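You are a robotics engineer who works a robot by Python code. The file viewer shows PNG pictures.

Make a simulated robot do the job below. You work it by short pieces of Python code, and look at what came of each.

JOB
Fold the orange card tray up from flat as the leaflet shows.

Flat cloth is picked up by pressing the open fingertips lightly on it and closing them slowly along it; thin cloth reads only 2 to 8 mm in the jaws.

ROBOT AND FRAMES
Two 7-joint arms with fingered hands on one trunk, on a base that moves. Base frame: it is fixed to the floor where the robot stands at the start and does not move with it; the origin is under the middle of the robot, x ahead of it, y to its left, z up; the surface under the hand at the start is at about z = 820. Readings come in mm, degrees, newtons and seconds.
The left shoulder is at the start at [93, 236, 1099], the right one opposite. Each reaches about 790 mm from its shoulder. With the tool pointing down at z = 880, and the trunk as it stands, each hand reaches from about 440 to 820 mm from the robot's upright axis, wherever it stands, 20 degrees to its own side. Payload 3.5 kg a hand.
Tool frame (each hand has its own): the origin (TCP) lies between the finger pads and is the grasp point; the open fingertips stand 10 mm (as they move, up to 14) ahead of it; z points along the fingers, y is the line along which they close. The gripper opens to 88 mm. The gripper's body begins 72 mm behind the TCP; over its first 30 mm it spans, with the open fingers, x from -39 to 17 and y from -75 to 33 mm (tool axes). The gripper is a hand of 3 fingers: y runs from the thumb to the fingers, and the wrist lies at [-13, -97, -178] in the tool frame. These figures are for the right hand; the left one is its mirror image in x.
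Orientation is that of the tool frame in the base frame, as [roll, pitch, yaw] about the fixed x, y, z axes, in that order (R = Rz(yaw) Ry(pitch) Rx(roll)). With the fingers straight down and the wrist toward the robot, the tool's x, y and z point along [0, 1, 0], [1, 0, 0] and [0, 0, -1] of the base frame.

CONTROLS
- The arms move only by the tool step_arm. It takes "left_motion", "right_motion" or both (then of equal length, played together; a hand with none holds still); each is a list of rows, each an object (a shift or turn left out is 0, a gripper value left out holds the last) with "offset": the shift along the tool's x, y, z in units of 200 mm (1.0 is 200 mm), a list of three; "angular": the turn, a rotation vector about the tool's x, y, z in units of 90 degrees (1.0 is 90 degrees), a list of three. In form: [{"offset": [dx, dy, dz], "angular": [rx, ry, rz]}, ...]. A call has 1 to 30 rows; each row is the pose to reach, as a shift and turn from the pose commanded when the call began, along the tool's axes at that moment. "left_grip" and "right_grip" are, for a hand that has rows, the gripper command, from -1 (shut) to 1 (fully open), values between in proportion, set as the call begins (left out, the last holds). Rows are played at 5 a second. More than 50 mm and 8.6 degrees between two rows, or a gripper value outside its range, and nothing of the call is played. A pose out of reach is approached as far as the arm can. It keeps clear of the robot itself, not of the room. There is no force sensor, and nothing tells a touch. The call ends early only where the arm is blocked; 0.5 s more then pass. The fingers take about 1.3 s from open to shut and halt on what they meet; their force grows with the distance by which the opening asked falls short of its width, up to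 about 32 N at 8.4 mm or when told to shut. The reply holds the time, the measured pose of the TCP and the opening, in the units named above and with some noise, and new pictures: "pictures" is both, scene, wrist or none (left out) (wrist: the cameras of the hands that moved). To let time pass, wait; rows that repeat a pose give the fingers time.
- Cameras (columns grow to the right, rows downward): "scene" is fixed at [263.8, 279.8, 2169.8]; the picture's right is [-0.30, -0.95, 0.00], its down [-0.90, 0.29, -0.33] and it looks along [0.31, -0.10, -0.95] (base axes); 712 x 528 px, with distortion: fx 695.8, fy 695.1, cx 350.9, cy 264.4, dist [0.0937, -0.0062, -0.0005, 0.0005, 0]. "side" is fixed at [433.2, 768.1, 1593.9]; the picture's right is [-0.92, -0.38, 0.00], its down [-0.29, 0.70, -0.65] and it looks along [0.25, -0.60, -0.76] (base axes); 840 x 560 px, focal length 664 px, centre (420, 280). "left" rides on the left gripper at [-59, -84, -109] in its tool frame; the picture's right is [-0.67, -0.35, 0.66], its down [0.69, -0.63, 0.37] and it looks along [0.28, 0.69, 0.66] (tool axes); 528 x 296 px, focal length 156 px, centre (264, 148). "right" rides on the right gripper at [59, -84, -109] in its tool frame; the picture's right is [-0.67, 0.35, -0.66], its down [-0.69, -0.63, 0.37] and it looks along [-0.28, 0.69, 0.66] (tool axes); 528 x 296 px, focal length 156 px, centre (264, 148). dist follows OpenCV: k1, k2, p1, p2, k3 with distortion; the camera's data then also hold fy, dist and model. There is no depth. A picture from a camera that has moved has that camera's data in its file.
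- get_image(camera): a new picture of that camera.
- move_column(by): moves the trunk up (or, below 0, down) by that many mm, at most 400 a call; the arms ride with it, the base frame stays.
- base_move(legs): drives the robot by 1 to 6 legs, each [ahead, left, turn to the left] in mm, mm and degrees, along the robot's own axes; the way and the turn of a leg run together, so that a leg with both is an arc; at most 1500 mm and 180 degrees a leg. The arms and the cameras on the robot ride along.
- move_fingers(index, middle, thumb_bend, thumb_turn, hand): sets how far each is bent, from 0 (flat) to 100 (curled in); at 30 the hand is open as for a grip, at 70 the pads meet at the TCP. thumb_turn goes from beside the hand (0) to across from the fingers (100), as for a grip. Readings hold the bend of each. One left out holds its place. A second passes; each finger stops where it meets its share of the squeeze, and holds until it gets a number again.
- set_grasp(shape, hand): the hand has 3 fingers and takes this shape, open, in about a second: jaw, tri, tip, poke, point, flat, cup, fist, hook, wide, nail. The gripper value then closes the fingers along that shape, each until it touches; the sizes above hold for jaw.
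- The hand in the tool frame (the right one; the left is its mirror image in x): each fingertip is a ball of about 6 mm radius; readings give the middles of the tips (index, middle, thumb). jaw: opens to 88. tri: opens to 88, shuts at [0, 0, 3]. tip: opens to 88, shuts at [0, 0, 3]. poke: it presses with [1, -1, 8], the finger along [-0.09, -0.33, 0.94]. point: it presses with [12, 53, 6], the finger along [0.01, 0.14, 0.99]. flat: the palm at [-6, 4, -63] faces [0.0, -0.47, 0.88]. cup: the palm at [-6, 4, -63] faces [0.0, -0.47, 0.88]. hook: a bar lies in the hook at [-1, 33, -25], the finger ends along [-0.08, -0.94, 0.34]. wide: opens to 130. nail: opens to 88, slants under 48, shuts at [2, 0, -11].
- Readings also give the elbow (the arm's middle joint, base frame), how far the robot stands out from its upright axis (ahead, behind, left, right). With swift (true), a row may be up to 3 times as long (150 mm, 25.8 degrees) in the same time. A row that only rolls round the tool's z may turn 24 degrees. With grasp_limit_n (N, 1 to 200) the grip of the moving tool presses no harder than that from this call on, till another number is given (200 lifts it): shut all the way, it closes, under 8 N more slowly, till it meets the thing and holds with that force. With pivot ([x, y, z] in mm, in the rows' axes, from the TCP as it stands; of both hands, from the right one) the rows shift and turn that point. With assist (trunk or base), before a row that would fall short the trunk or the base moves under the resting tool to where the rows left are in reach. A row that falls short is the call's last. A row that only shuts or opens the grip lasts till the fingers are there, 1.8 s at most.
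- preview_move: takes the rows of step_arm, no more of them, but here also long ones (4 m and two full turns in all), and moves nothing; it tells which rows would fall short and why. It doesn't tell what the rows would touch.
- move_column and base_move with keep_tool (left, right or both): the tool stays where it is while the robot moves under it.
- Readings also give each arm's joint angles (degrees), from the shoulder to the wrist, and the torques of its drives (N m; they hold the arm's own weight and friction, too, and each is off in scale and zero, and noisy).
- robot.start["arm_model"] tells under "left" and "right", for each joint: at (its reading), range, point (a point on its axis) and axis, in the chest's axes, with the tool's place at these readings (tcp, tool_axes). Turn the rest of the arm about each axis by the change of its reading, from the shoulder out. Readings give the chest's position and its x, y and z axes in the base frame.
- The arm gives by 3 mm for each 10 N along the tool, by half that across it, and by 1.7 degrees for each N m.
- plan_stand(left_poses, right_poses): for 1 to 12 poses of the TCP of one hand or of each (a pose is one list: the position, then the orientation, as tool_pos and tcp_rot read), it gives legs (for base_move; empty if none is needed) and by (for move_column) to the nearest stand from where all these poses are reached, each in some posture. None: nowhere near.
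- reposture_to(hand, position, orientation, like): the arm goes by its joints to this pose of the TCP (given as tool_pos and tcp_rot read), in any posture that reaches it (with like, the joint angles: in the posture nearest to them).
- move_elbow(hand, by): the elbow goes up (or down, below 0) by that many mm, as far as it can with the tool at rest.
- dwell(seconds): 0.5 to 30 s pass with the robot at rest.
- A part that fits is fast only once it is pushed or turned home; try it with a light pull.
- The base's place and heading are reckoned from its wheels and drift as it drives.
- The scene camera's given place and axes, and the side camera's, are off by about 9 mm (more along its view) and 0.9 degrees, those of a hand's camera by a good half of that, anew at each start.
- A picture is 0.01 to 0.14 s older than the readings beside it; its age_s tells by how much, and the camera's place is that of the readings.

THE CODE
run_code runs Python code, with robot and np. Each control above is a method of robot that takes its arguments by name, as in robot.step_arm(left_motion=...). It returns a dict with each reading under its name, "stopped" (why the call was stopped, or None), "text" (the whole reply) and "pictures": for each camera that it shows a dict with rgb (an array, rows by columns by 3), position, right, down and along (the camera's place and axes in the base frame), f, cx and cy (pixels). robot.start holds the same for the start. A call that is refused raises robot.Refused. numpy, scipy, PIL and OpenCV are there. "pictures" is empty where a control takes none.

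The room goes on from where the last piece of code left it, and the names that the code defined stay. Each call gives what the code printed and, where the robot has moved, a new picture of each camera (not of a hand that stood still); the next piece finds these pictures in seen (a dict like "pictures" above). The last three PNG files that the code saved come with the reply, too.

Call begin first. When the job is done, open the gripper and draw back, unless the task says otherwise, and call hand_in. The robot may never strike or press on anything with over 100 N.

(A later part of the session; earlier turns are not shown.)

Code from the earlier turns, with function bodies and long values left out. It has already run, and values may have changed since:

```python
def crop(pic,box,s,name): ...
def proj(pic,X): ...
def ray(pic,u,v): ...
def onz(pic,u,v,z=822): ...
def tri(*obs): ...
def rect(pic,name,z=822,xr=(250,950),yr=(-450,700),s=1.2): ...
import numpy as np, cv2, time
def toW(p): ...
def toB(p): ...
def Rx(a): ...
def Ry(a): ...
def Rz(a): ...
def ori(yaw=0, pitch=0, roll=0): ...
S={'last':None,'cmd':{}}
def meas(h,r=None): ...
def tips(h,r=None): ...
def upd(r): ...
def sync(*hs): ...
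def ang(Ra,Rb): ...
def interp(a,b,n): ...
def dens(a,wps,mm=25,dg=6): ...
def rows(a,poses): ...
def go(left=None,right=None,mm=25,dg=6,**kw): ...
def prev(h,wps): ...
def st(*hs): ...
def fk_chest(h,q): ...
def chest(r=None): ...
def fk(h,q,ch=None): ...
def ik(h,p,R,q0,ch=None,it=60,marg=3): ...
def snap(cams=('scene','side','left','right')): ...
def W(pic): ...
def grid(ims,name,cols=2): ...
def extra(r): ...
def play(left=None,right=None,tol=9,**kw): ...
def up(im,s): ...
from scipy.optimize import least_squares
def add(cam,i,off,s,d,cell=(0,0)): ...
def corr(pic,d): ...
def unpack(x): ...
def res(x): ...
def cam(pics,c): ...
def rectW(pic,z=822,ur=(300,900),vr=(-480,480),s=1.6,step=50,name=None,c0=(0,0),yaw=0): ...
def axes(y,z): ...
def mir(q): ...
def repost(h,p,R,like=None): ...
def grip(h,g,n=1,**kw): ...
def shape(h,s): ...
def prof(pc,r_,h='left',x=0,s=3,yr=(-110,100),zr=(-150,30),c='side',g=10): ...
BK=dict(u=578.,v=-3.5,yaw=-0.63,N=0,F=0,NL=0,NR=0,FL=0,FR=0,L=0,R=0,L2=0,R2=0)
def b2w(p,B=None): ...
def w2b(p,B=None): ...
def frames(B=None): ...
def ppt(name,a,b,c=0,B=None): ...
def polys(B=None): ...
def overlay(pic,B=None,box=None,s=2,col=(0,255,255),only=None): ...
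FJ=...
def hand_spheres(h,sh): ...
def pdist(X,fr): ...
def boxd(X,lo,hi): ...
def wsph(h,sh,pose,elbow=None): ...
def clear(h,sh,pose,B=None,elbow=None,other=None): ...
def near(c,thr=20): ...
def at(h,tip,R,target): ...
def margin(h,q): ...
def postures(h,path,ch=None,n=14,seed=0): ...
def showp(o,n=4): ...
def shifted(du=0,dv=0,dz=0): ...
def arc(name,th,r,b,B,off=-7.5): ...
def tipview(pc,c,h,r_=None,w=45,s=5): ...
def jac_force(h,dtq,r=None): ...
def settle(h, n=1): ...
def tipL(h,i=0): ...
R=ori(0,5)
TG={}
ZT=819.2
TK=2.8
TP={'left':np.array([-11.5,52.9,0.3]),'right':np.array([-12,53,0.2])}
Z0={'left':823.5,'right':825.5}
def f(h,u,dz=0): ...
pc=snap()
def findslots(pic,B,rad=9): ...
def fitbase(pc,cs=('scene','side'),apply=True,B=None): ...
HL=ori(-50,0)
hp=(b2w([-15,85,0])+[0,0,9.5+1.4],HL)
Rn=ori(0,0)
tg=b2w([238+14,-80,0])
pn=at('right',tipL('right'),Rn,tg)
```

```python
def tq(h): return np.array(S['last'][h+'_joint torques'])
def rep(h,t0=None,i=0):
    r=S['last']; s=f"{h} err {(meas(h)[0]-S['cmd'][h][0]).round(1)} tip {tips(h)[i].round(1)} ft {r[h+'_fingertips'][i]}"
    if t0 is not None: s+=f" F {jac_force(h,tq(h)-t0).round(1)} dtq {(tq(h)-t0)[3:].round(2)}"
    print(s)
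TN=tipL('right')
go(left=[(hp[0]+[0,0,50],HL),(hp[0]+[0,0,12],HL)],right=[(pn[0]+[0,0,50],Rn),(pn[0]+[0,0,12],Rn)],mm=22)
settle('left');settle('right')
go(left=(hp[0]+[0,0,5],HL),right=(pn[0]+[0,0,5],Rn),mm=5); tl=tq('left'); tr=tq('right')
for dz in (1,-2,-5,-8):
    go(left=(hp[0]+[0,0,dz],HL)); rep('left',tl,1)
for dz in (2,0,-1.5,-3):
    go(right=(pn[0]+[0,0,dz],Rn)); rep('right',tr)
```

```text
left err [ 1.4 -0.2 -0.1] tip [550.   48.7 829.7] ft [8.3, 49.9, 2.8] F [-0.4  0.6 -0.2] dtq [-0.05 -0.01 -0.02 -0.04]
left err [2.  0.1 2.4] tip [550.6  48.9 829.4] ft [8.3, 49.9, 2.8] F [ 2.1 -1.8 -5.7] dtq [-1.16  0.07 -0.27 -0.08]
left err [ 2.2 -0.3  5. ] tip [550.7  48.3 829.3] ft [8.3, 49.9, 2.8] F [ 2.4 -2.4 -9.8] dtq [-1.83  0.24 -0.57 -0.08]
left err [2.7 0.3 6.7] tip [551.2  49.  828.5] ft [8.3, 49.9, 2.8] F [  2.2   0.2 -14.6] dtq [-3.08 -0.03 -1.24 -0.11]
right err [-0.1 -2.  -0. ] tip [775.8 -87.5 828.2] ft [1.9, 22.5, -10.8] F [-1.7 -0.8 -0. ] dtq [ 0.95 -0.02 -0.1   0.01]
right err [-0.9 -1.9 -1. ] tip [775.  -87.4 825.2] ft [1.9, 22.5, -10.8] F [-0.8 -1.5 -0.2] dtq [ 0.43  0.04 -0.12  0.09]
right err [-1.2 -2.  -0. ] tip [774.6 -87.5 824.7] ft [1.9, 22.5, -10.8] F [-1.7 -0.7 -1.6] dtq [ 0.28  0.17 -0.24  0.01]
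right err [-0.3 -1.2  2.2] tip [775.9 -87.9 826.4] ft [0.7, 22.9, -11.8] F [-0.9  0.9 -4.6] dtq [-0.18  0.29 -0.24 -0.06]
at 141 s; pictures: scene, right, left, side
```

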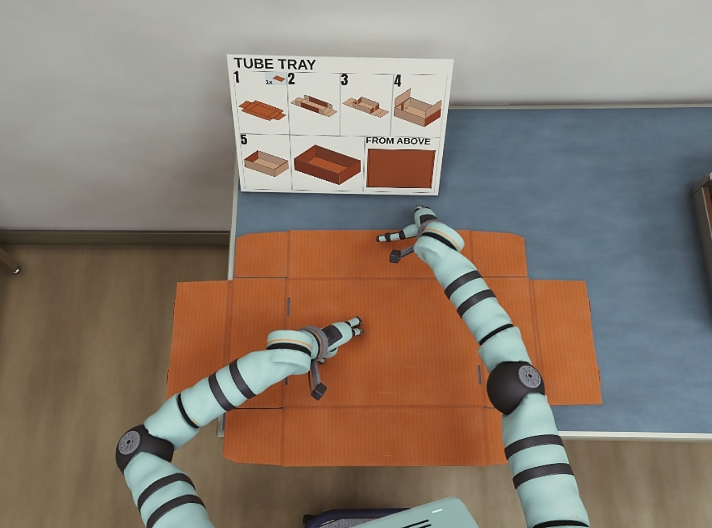

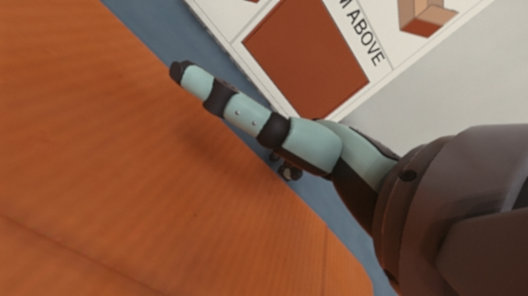

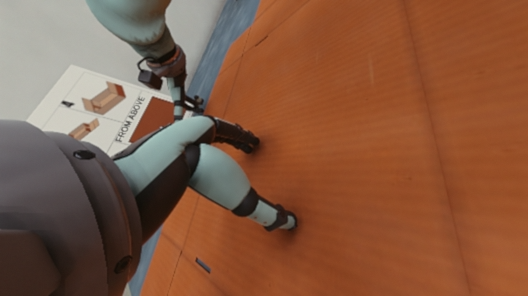

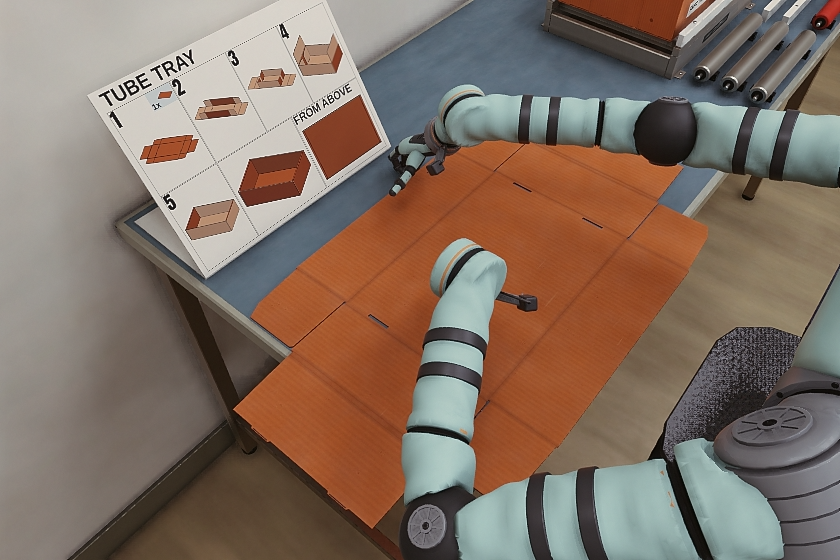

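```python
def zoom(pc,c,X,w=40,s=6):
    pic=cam(pc,c); q=np.round(proj(pic,X)).astype(int); x0,y0=max(0,q[0]-w),max(0,q[1]-w)
    return up(pic['rgb'][y0:y0+2*w,x0:x0+2*w],s)
ims=[]
for du in (-5,-8,-11,-14,-17):
    go(right=(pn[0]+[du,0,-3],Rn),mm=3,tol=14); rep('right',tr)
    if du in(-8,-17):
        pc=snap(); ims+=[zoom(pc,c,tips('right')[0]) for c in('side','right','left')]
grid(ims,'a.png',3); fitbase(pc,apply=False)
```

```text
right err [-0.7 -1.3  3.1] tip [771.8 -88.6 826. ] ft [0.1, 24.1, -10.4] F [-3.6 -0.8 -3.8] dtq [-0.18  0.27 -0.55 -0.03]
right err [-0.7 -2.3  3.3] tip [768.7 -89.6 826.2] ft [0.1, 24.1, -10.4] F [-4.2 -1.4 -5. ] dtq [-0.28  0.25 -0.63 -0.08]
right err [-0.1 -1.3  2.3] tip [766.3 -88.6 825.2] ft [0.1, 24.1, -10.4] F [-1.4 -0.1 -5.4] dtq [-0.62  0.26 -0.4  -0.01]
right err [-0.5 -1.   4. ] tip [763.6 -87.  828.3] ft [1.4, 24.8, -11.8] F [-6.8 -2.2 -2.6] dtq [-0.21  0.45 -0.74 -0.13]
right err [ 0.1 -1.4  4.1] tip [764.6 -87.3 827.7] ft [1.4, 28.2, -11.1] F [-8.4 -2.6 -4.2] dtq [-0.58  0.62 -1.06 -0.09]
base [525.07  -3.15  -0.8 ] n 5 res [0.5 0.6 1.  2.1 0.3]
at 152 s; pictures: scene, right, side, a.png
```

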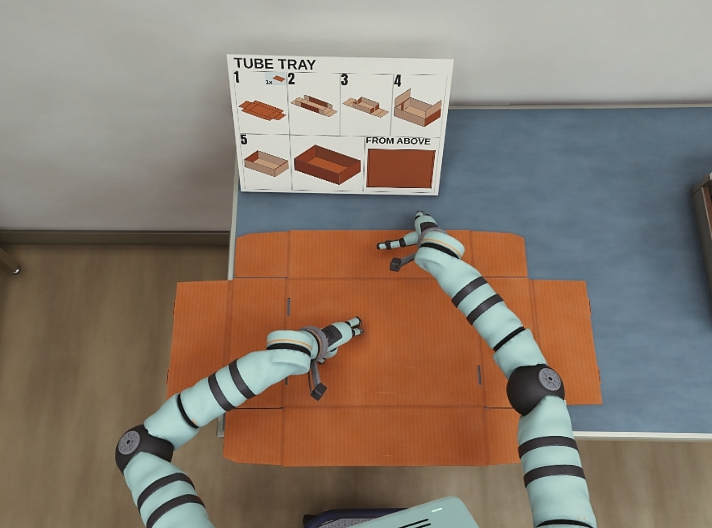

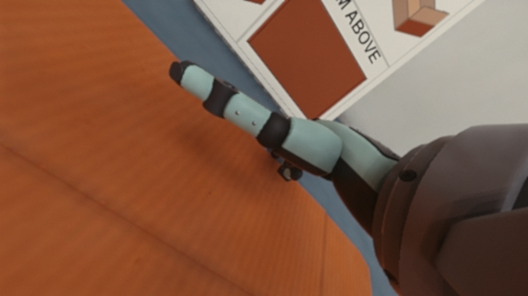

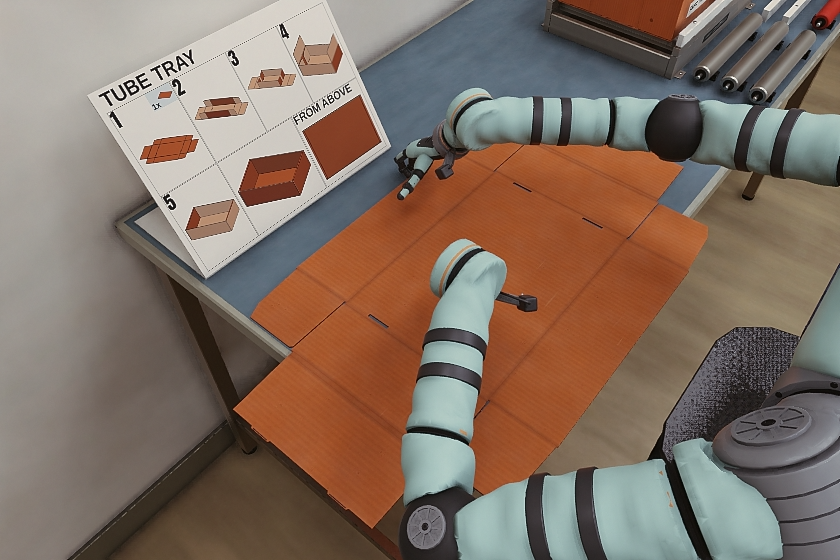

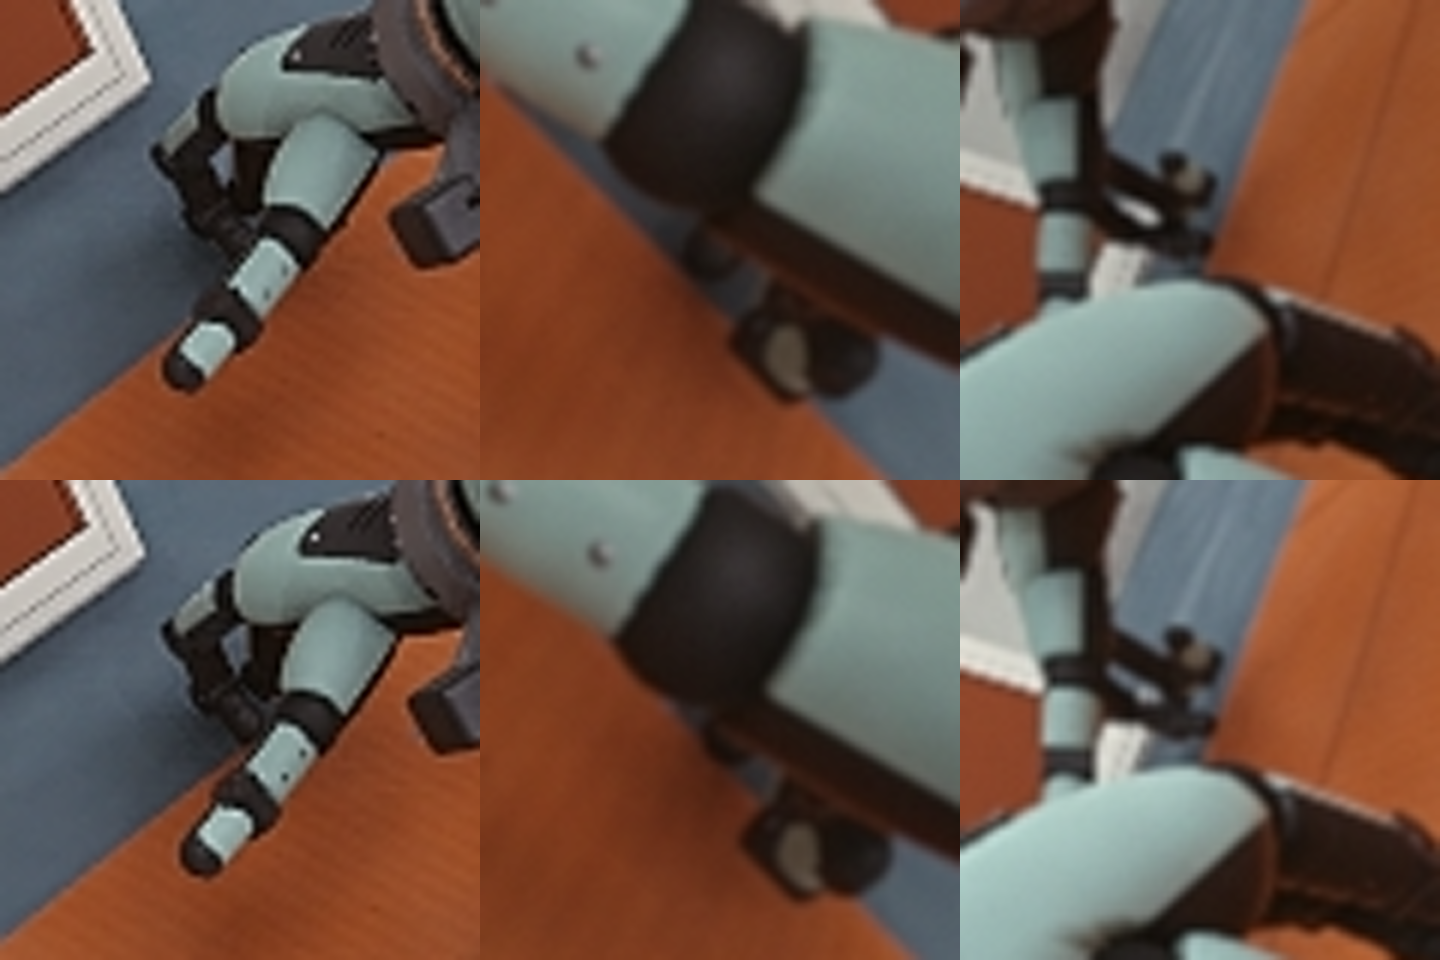

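```python
ims=[]
for du,dz in ((-17,0),(-17.3,3),(-17.7,7),(-18.5,12)):
    go(right=(pn[0]+[du,0,dz],Rn),mm=1.5,tol=14); rep('right',tr)
    if dz in(3,12):
        pc=snap(); ims+=[zoom(pc,c,tips('right')[0]) for c in('side','right','left')]
grid(ims,'a.png',3)
```

```text
right err [-0.5 -0.6  1.6] tip [762.7 -87.  827.5] ft [0.9, 26.9, -10.5] F [-3.2 -0.4 -3.4] dtq [-0.64  0.38 -0.65 -0.06]
right err [ 0.5 -0.4  0.4] tip [763.4 -86.9 829.3] ft [0.9, 26.9, -10.5] F [-4.2 -1.9  0.7] dtq [ 0.    0.28 -0.35 -0.04]
right err [-0.3 -1.1 -0.7] tip [762.3 -87.6 832.2] ft [0.9, 26.9, -10.5] F [-6.9 -2.3  1.8] dtq [ 0.47  0.34 -0.47  0.01]
right err [-1.7 -2.3  0.6] tip [756.8 -89.3 838.1] ft [0.4, 23.7, -10.1] F [-4.7 -2.9  1.8] dtq [ 0.41  0.   -0.14  0.02]
at 163 s; pictures: scene, right, side, a.png
```

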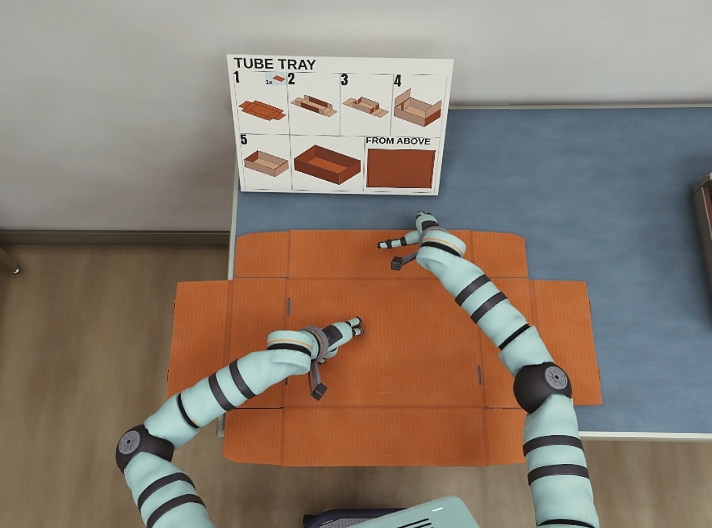

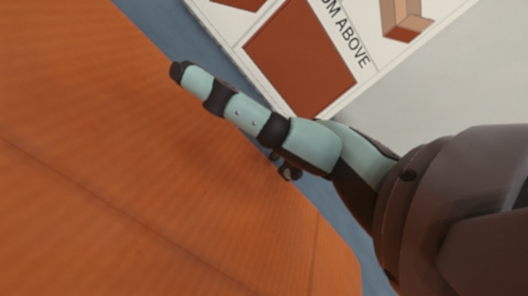

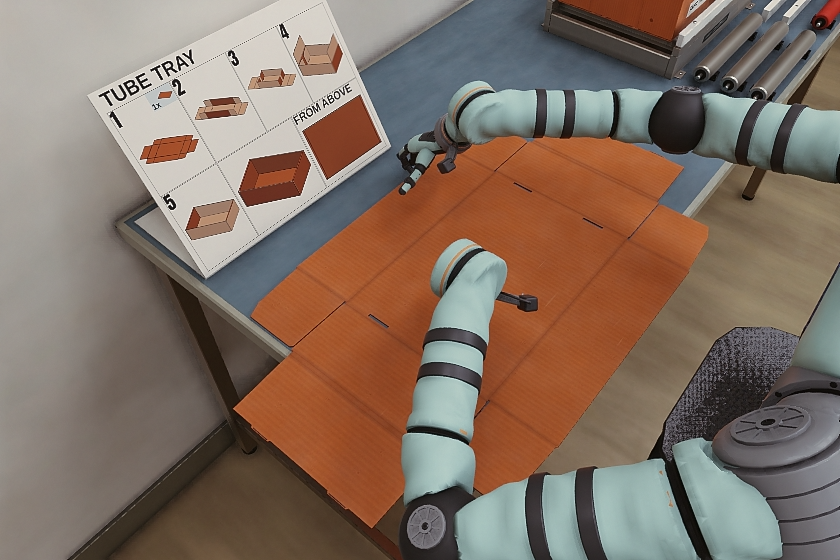

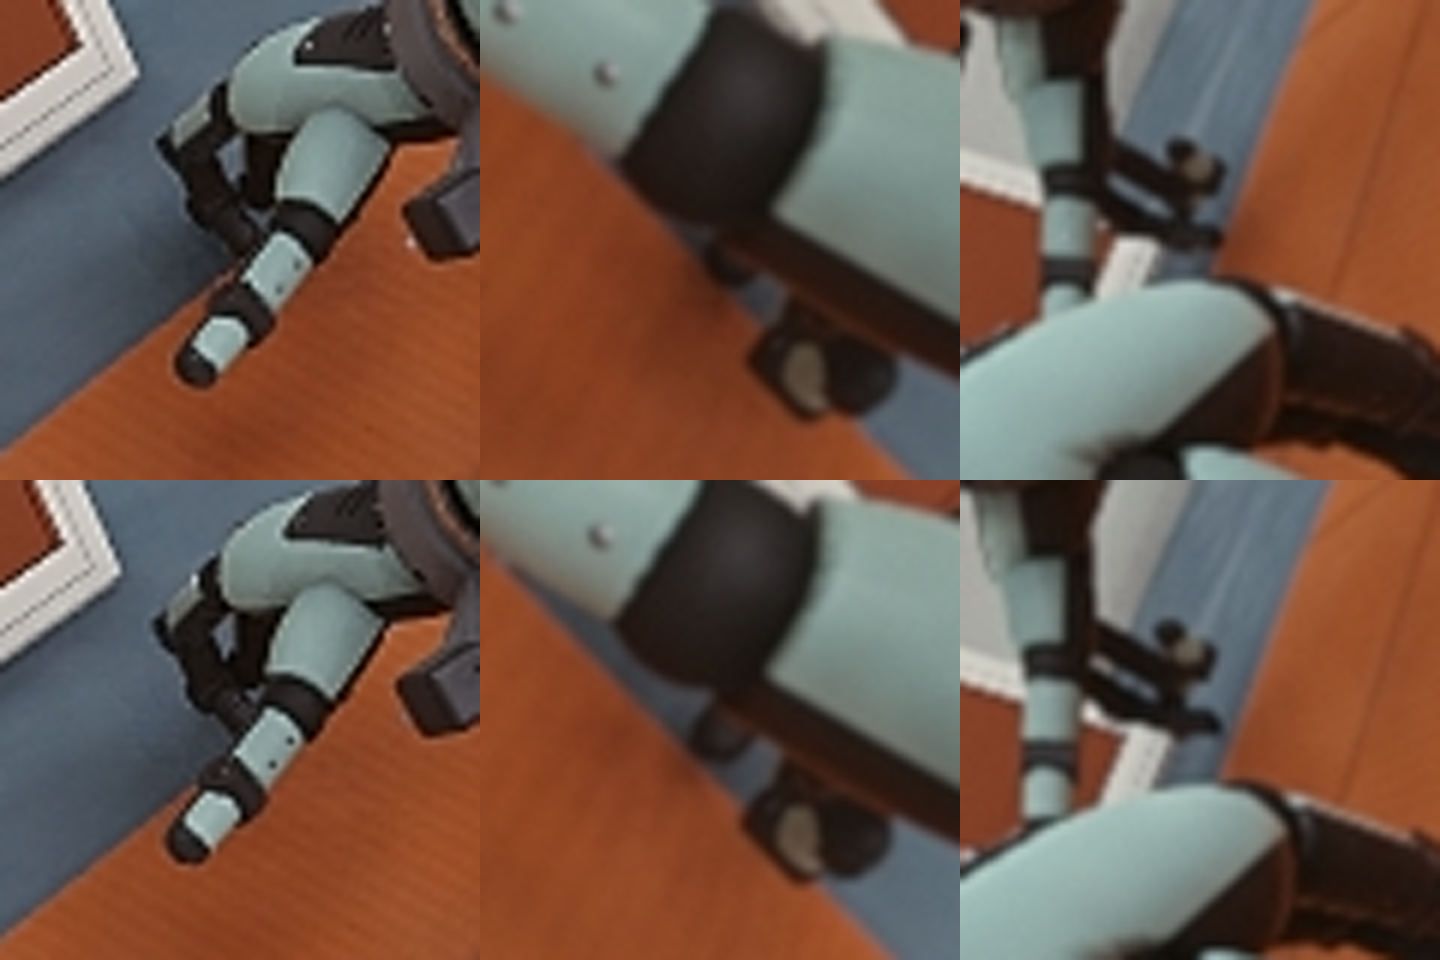

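```python
go(left=(hp[0]+[0,0,-10],HL),tol=14)
go(right=[(pn[0]+[-4,0,12],Rn),(pn[0]+[-4,0,2],Rn),(pn[0]+[-4,0,-3.5],Rn)],mm=6,tol=14)
go(right=(pn[0]+[-17,0,-3.5],Rn),mm=3,tol=14); rep('right',tr)
hg=b2w([130,-80,0]); 
def nailpose(th,pre=5):
    w=np.array([np.cos(np.radians(th)),0,np.sin(np.radians(th))])
    return at('right',TN,Rn,hg+(108.5-pre)*w+[0,0,6.0])
print(nailpose(0)[0]-pn[0])
play(right=[nailpose(t) for t in (0,3,8,14,21,28,35,42)],tol=14); rep('right',tr)
pc=snap(); grid([zoom(pc,c,tips('right')[0],60,4) for c in('side','right','left')],'a.png',3)
```

```text
right err [ 0.8 -0.7  2.9] tip [764.7 -87.1 825.9] ft [1.1, 27.6, -10.9] F [-8.3 -1.8 -4.5] dtq [-0.25  0.69 -0.97 -0.11]
[-18.49592485   0.99715549   0.4       ]
right err [-1.1 -0.8 -0.6] tip [731.2 -86.  895.6] ft [1.3, 23.9, -11.2] F [-3.7 -2.1  0.8] dtq [ 0.38 -0.06 -0.12  0.03]
at 174 s; pictures: scene, right, side, a.png
```

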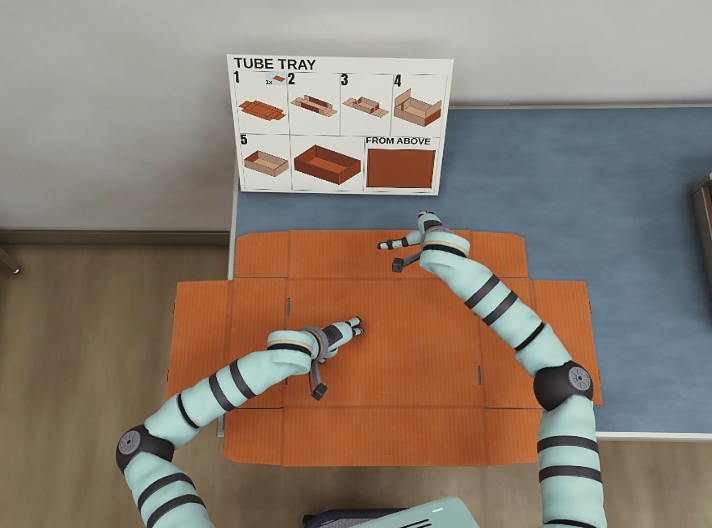

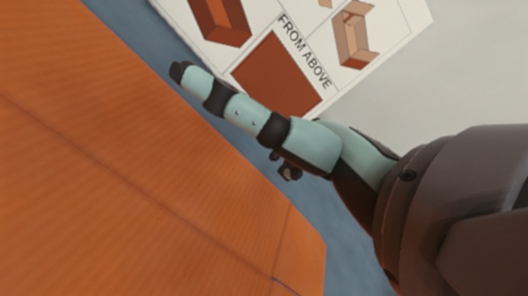

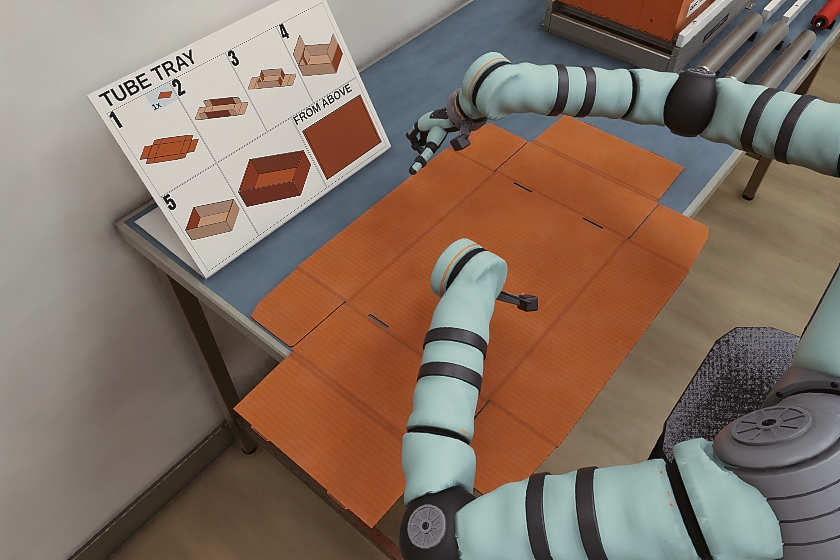

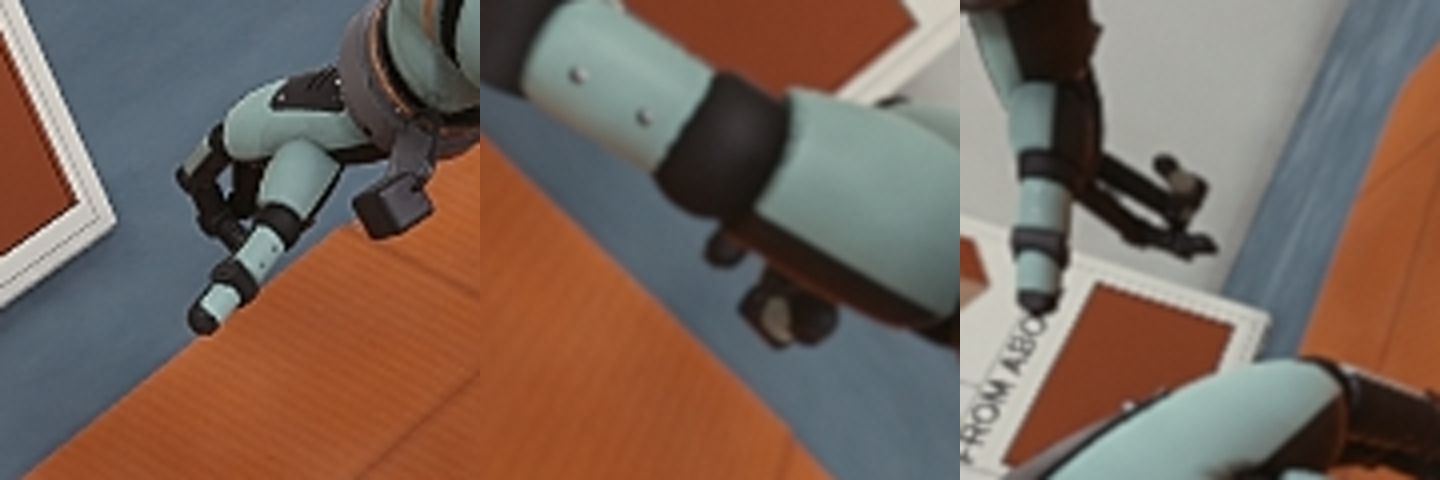

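```python
go(left=(hp[0]+[0,0,20],HL),mm=10,tol=14)
go(left=[(hp[0]+[0,0,100],HL),(np.array([600,150,960]),HL)],right=[(np.array([700,-150,960]),Rn),(np.array([560,-280,960]),ori(30,10))],mm=30)
shape('right','flat')
r=upd(robot.base_move(legs=[[-150,0,0]])); settle('left'); settle('right'); print(chest()[0]); print(S['last']['right_fingertips'])
HL=ori(-45,-3); hp=(b2w([40,60,0])+[0,0,10.5],HL)
o=postures('left',[hp],n=1); showp(o); elL=o[0][2][0]
print(prev('left',[(hp[0]+[0,0,50],HL),hp]))
for th in (90,100,110,120,130,140): print(th,near(clear('left','jaw',hp,dict(BK,N=th),elbow=elL),30))
TF=np.array(FJ['flat'][1][2])
for yaw,pit in [(45,30),(55,30),(60,25)]:
    Rf=ori(yaw,pit)
    path=[at('right',TF,Rf,[240,-70,900]),at('right',TF,Rf,[250,-60,785])]+[at('right',TF,Rf,arc('N',th,85,-40,BK)) for th in range(-15,136,25)]
    print(yaw,pit); o=postures('right',[S['cmd']['right']]+path,n=1); showp(o); print(prev('right',path))
    print([(th,near(clear('right','flat',at('right',TF,Rf,arc('N',th,85,-40,BK)),dict(BK,N=max(th,0)),other=wsph('left','jaw',hp,elL)),12)) for th in (-15,0,20,60,100,130)])
```

```text
[-112.42062248    0.92392656 1093.2       ]
[[9.9, 81.2, -21.2], [-9.3, 90.0, -16.6], [34.0, 48.8, -39.6]]
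  k 0 marg 27 q0 [86, 17, -42, 29, 89, -69, -7] q1 [86, 17, -42, 29, 89, -69, -7] elb [240, 219, 1030] [240, 219, 1030]
every row is in reach
left fingertips at the last pose, as now bent (base frame): [[655.0, 101.0, 825.0], [668.0, 107.0, 824.0], [614.0, 191.0, 832.0]]
90 {'base': (-2.5, 'middle2'), 'table': (0.3, 'middle2')}
100 {'base': (-2.5, 'middle2'), 'table': (0.3, 'middle2')}
110 {'base': (-2.5, 'middle2'), 'N': (17.7, 'cam'), 'table': (0.3, 'middle2')}
120 {'base': (-2.5, 'middle2'), 'N': (14.0, 'cam'), 'table': (0.3, 'middle2')}
130 {'base': (-2.5, 'middle2'), 'N': (21.8, 'cam'), 'table': (0.3, 'middle2')}
140 {'base': (-2.5, 'middle2'), 'table': (0.3, 'middle2')}
45 30
  none
right hand would fall short: row 1, 2 (row 1: joint 4 at its end (1 is at the shoulder); short by 98.0 mm and 8.0 degrees; another posture of the arm reaches the last pose; with assist the robot looks for a place from which the rows are in reach)
right fingertips at the last pose, as now bent (base frame): [[481.0, 101.0, 893.0], [498.0, 89.0, 894.0], [436.0, 105.0, 893.0]]
[(-15, {'N': (8.2, 'middle0')}), (0, {'N': (-7.6, 'middle1')}), (20, {'N': (-1.5, 'middle1')}), (60, {'N': (0.1, 'middle2')}), (100, {'N': (0.1, 'middle2')}), (130, {'N': (0.1, 'middle2')})]
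55 30
  none
right hand would fall short: row 1 (row 1: joint 4 at its end (1 is at the shoulder); short by 41.0 mm and 4.0 degrees; another posture of the arm reaches the last pose; with assist the robot looks for a place from which the rows are in reach)
right fingertips at the last pose, as now bent (base frame): [[479.0, 98.0, 893.0], [497.0, 89.0, 894.0], [434.0, 94.0, 893.0]]
[(-15, {'N': (4.5, 'middle0')}), (0, {'N': (-7.6, 'middle1')}), (20, {'N': (-3.7, 'middle0')}), (60, {'N': (0.1, 'middle2')}), (100, {'N': (0.1, 'middle2')}), (130, {'N': (0.1, 'middle2')})]
60 25
  none
every row is in reach
right fingertips at the last pose, as now bent (base frame): [[478.0, 97.0, 894.0], [498.0, 89.0, 894.0], [434.0, 89.0, 897.0]]
[(-15, {'N': (-3.8, 'middle0')}), (0, {'N': (-7.5, 'middle1')}), (20, {'N': (-7.9, 'middle0')}), (60, {'N': (0.1, 'middle2')}), (100, {'N': (0.1, 'middle2')}), (130, {'N': (0.1, 'middle2')})]
at 192 s; pictures: scene, right, left, side
```

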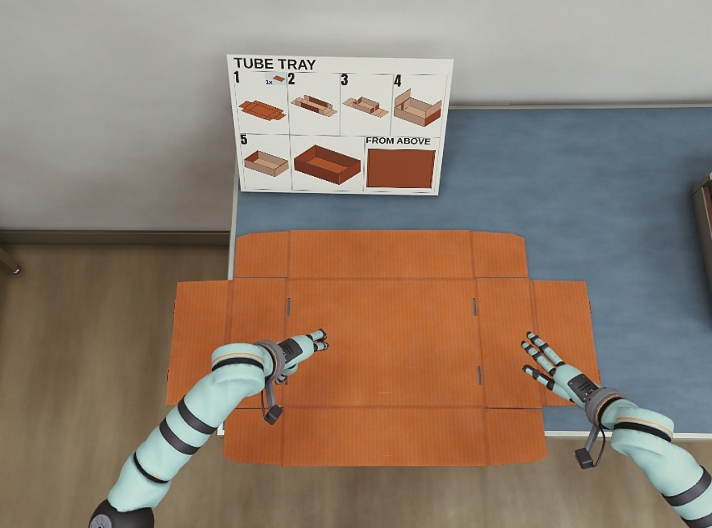

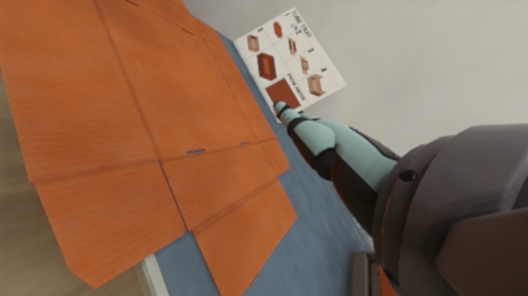

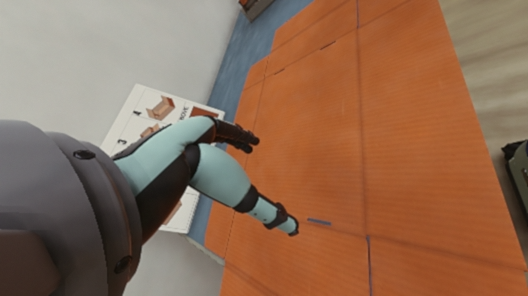

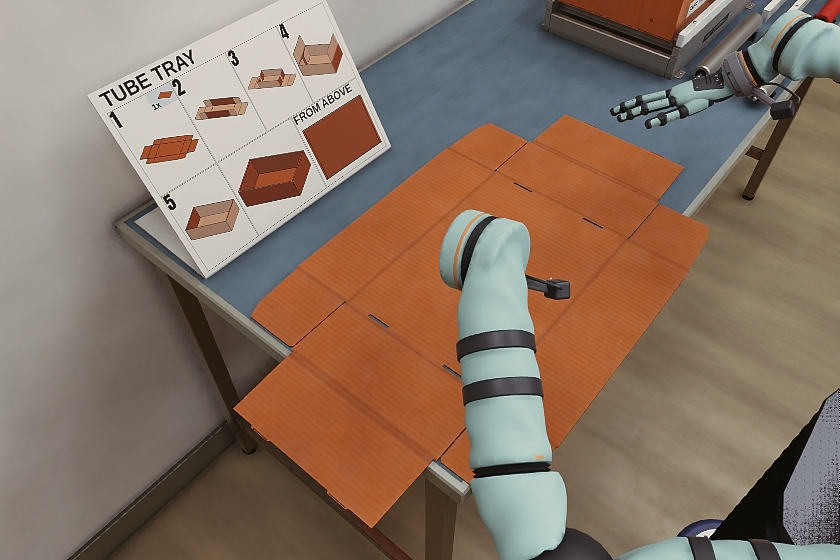

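```python
FJ['flat']=[[(-9,54,-44),(-9,70,-30),(-10,81,-21)],[(12,59,-42),(11,78,-26),(9,90,-16.6)],[(-33,2,-62),(-35,29,-51),(-34,49,-40)]]
TF=np.array(FJ['flat'][1][2]); Rf=ori(60,32)
app=[at('right',TF,Rf,[450,-160,960]),at('right',TF,Rf,[300,-110,900]),at('right',TF,Rf,[260,-80,870]),at('right',TF,Rf,[260,-70,788]),at('right',TF,Rf,[312,-43,788])]
def minclear(h,sh,path,B=None,other=None,thr=25):
    out={}
    for p in path:
        for k,v in clear(h,sh,p,B,other=other).items():
            if v[0]<thr and (k not in out or v[0]<out[k][0]): out[k]=v
    return out
print(minclear('right','flat',dens(S['cmd']['right'],app,10)))
def prevd(h,path):
    path=list(path); 
    if len(path)>30: path=[path[int(round(i))] for i in np.linspace(0,len(path)-1,30)]
    return prev(h,path).split('\n')[0]
arcN=lambda th,r=85: at('right',TF,Rf,arc('N',th,r,-40,BK))
tx=prevd('right',dens(S['cmd']['right'],app,40,10)+[arcN(t) for t in range(0,136,15)]); print(tx)
if tx.startswith('every'):
    go(left=[(hp[0]+[0,0,50],HL),(hp[0]+[0,0,14],HL)],mm=25); settle('left'); tl=tq('left')
    go(left=(hp[0]+[0,0,-6],HL),mm=5,tol=14); rep('left',tl,1)
    go(right=app[:3],mm=30); st('right')
```

```text
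{'N': (13.7, 'middle0'), 'table': (23.0, 'middle2')}
every row is in reach
left err [ 1.  -0.4  7.7] tip [606.4  27.1 828.4] ft [8.2, 49.0, 3.3] F [ -0.9  -0.6 -15.3] dtq [-2.94 -0.63 -1.4   0.  ]
right p [ 218.6 -133.7  810.7] err [0.1 0.3 2.5] aerr [ 0.1 -0.2  0. ] open 80.5 bend [0.0, 0.0, 70.0, 0.0]
   tips [[238.6, -78.9, 871.9], [260.2, -80.0, 872.7], [199.1, -99.1, 870.2]] q [1.8, 53.2, -16.6, 133.3, 85.2, -37.3, -23.1] tq [3.51, 9.34, 2.67, 2.35, 0.26, 0.26, 0.08]
at 205 s; pictures: scene, right, left, side
```

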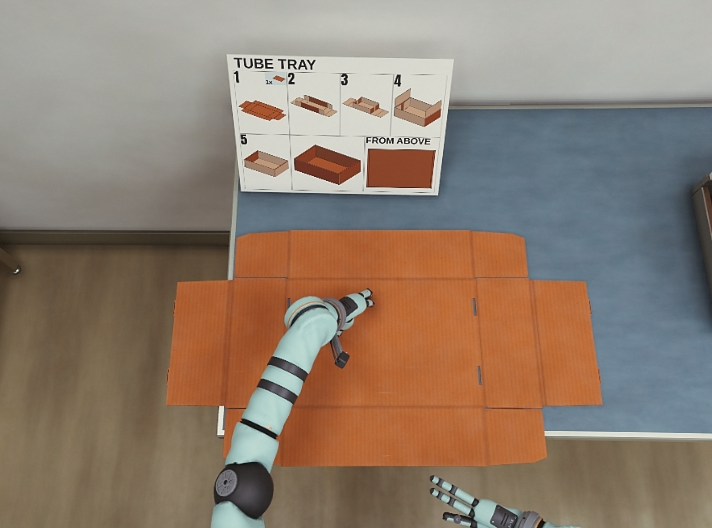

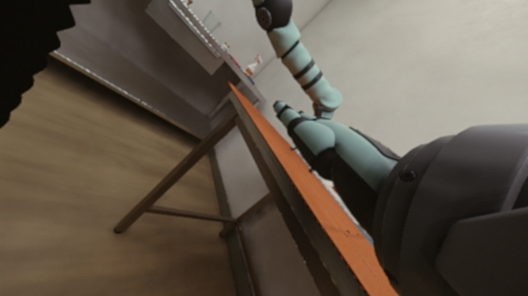

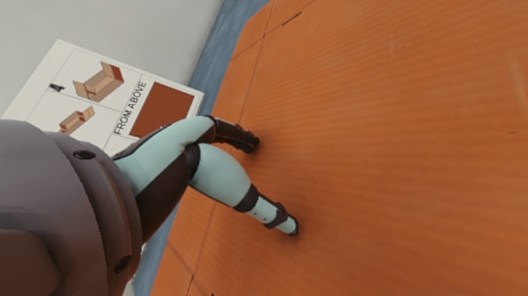

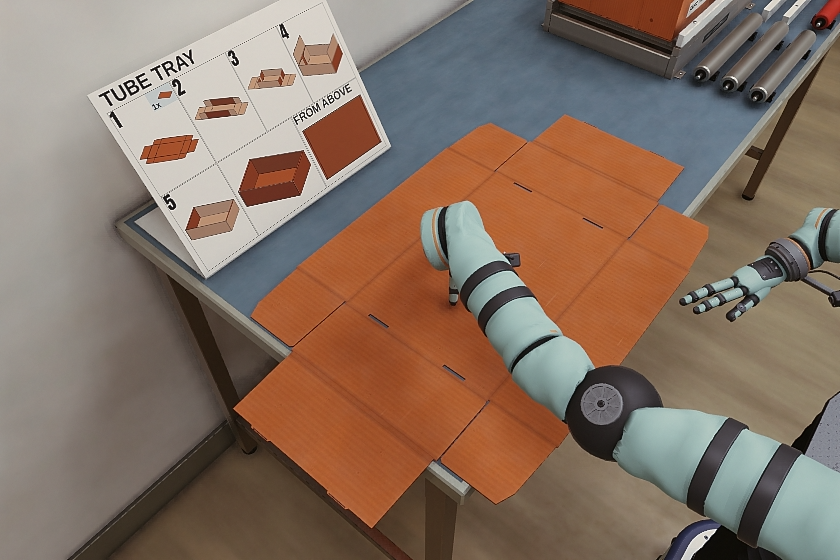

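```python
go(right=app[3:],mm=18); tr=tq('right'); rep('right',tr,1); print(S['last']['left_elbow'],toW(S['last']['left_elbow']))
ims=[]
for a,b in((-10,10),(10,45)):
    play(right=[arcN(t) for t in np.arange(a,b+0.1,5)],tol=14); rep('right',tr,1); rep('left',tl,1)
pc=snap(); fitbase(pc,apply=False)
grid([overlay(cam(pc,'side'),dict(BK,N=45),box=(220,100,760,560),s=2)],'a.png',1)
```

```text
right err [0.2 0.5 1.9] tip [312.2 -42.7 790.1] ft [-9.3, 90.0, -16.6] F [0. 0. 0.] dtq [0. 0. 0. 0.]
[381.4, 413.2, 1026.2] [ 241.84471531  233.82100777 1026.2       ]
right err [ 0.  -0.4  0.2] tip [309.  -42.6 826.8] ft [-9.2, 88.7, -15.8] F [-0.8  0.5  1.9] dtq [ 0.92  0.13  0.53 -0.04]
left err [-0.5 -0.9  9.3] tip [606.   26.7 830.7] ft [8.9, 49.7, 2.8] F [ -0.   -1.5 -16.5] dtq [-2.97 -0.61 -1.33 -0.06]
right err [-0.5 -0.9  1.4] tip [325.4 -44.1 874.7] ft [-7.9, 86.6, -15.9] F [6.3 2.7 2.7] dtq [0.12 0.01 1.11 0.08]
left err [ 0.5 -1.7 11.2] tip [609.   26.4 832.1] ft [10.5, 50.8, 3.1] F [ -2.5  -2.1 -20.9] dtq [-3.89 -0.58 -2.06 -0.08]
base [529.61  -7.95  -0.27] n 6 res [0.7 2.4 9.6 4.4 0.1 0.8]
at 214 s; pictures: scene, right, left, side, a.png
```

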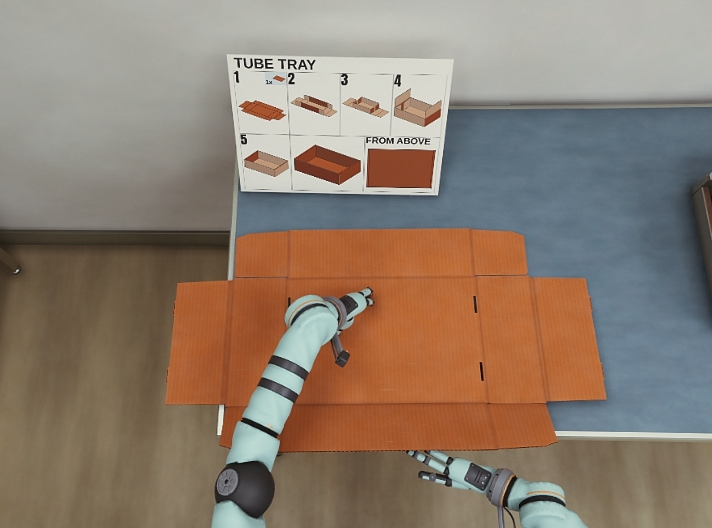

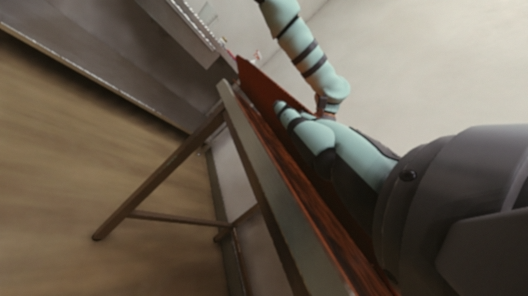

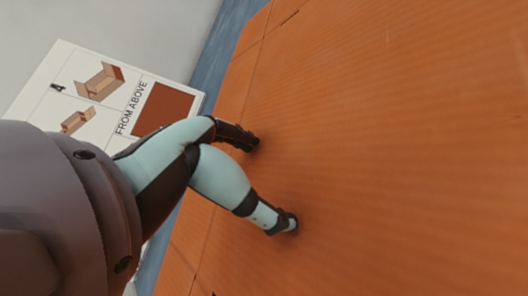

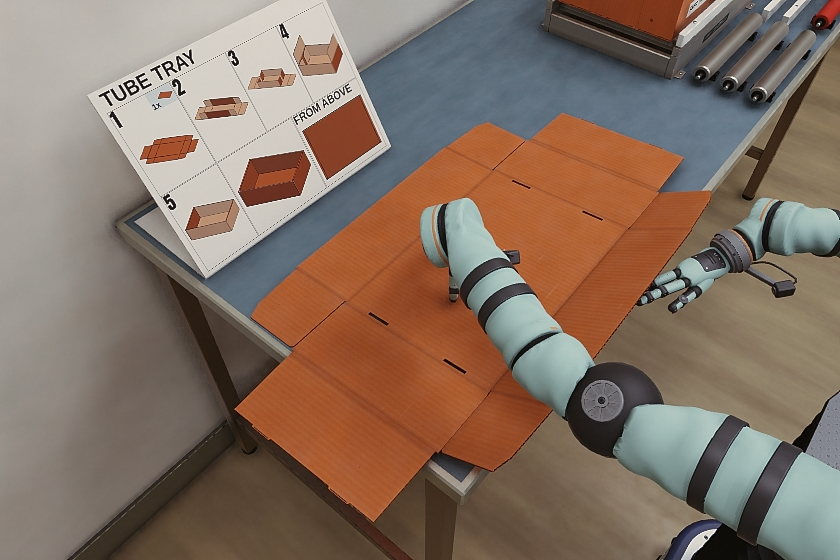

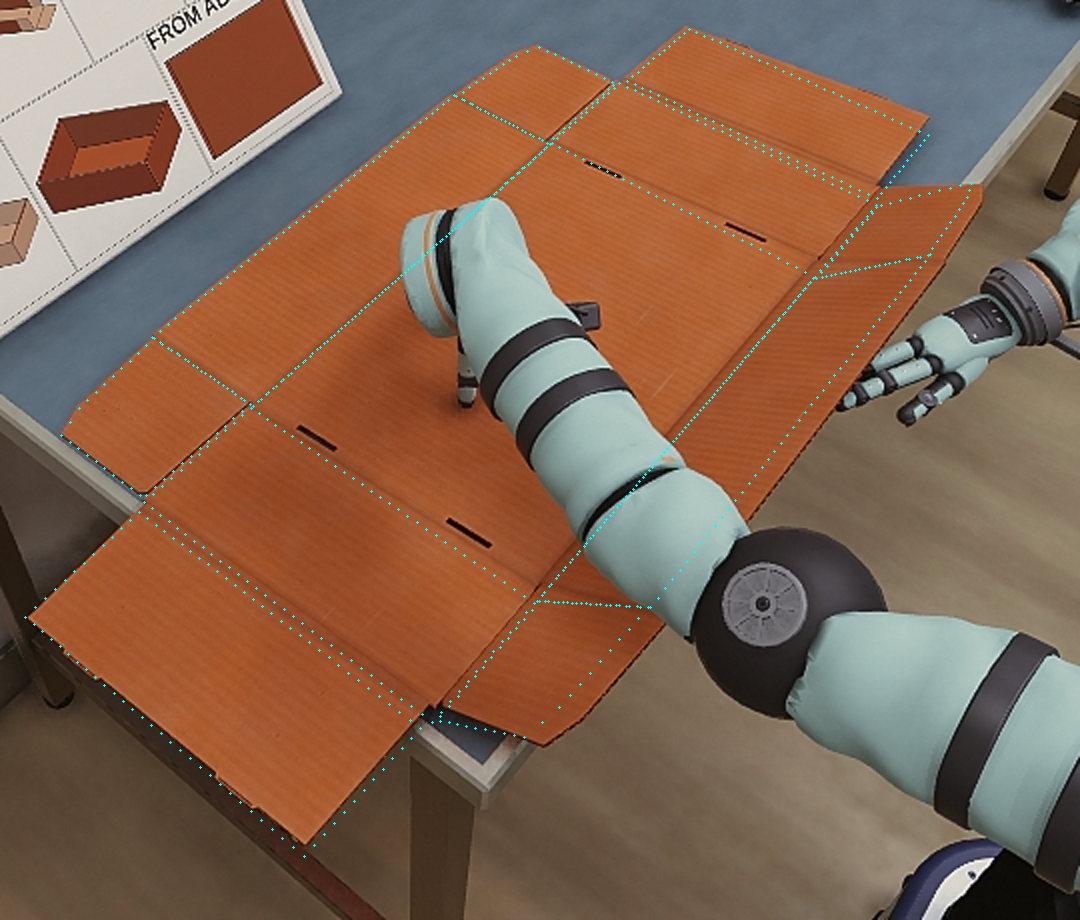

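```python
for a,b in((50,70),(75,95)):
    play(right=[arcN(t,88) for t in np.arange(a,b+0.1,4)],tol=14); rep('right',tr,1); rep('left',tl,1)
pc=snap(); fitbase(pc,apply=False)
grid([overlay(cam(pc,'side'),dict(BK,N=90),box=(220,100,760,560),s=2)],'a.png',1)
```

```text
right err [-0.6  0.1  0.5] tip [355.1 -40.9 900.5] ft [-8.4, 89.6, -16.0] F [10.4  5.1  3. ] dtq [-0.47 -0.15  1.29  0.16]
left err [ 1.8 -1.5 10.8] tip [609.3  26.6 831.8] ft [9.8, 50.1, 3.0] F [ -8.7   0.5 -19.1] dtq [-4.2  -0.31 -2.94 -0.14]
right err [0.7 0.8 1.4] tip [394.3 -42.5 914.9] ft [-10.0, 91.3, -20.9] F [8.6 1.5 1. ] dtq [-1.46 -0.33  0.57  0.1 ]
left err [ 2.3 -1.5  7.4] tip [609.7  26.6 828.6] ft [9.8, 50.1, 3.0] F [ -8.    0.9 -13.3] dtq [-3.15 -0.34 -2.49 -0.07]
base [526.51  -5.11  -0.05] n 6 res [0.5 0.5 1.3 0.8 1.1 0.9]
at 220 s; pictures: scene, right, left, side, a.png
```

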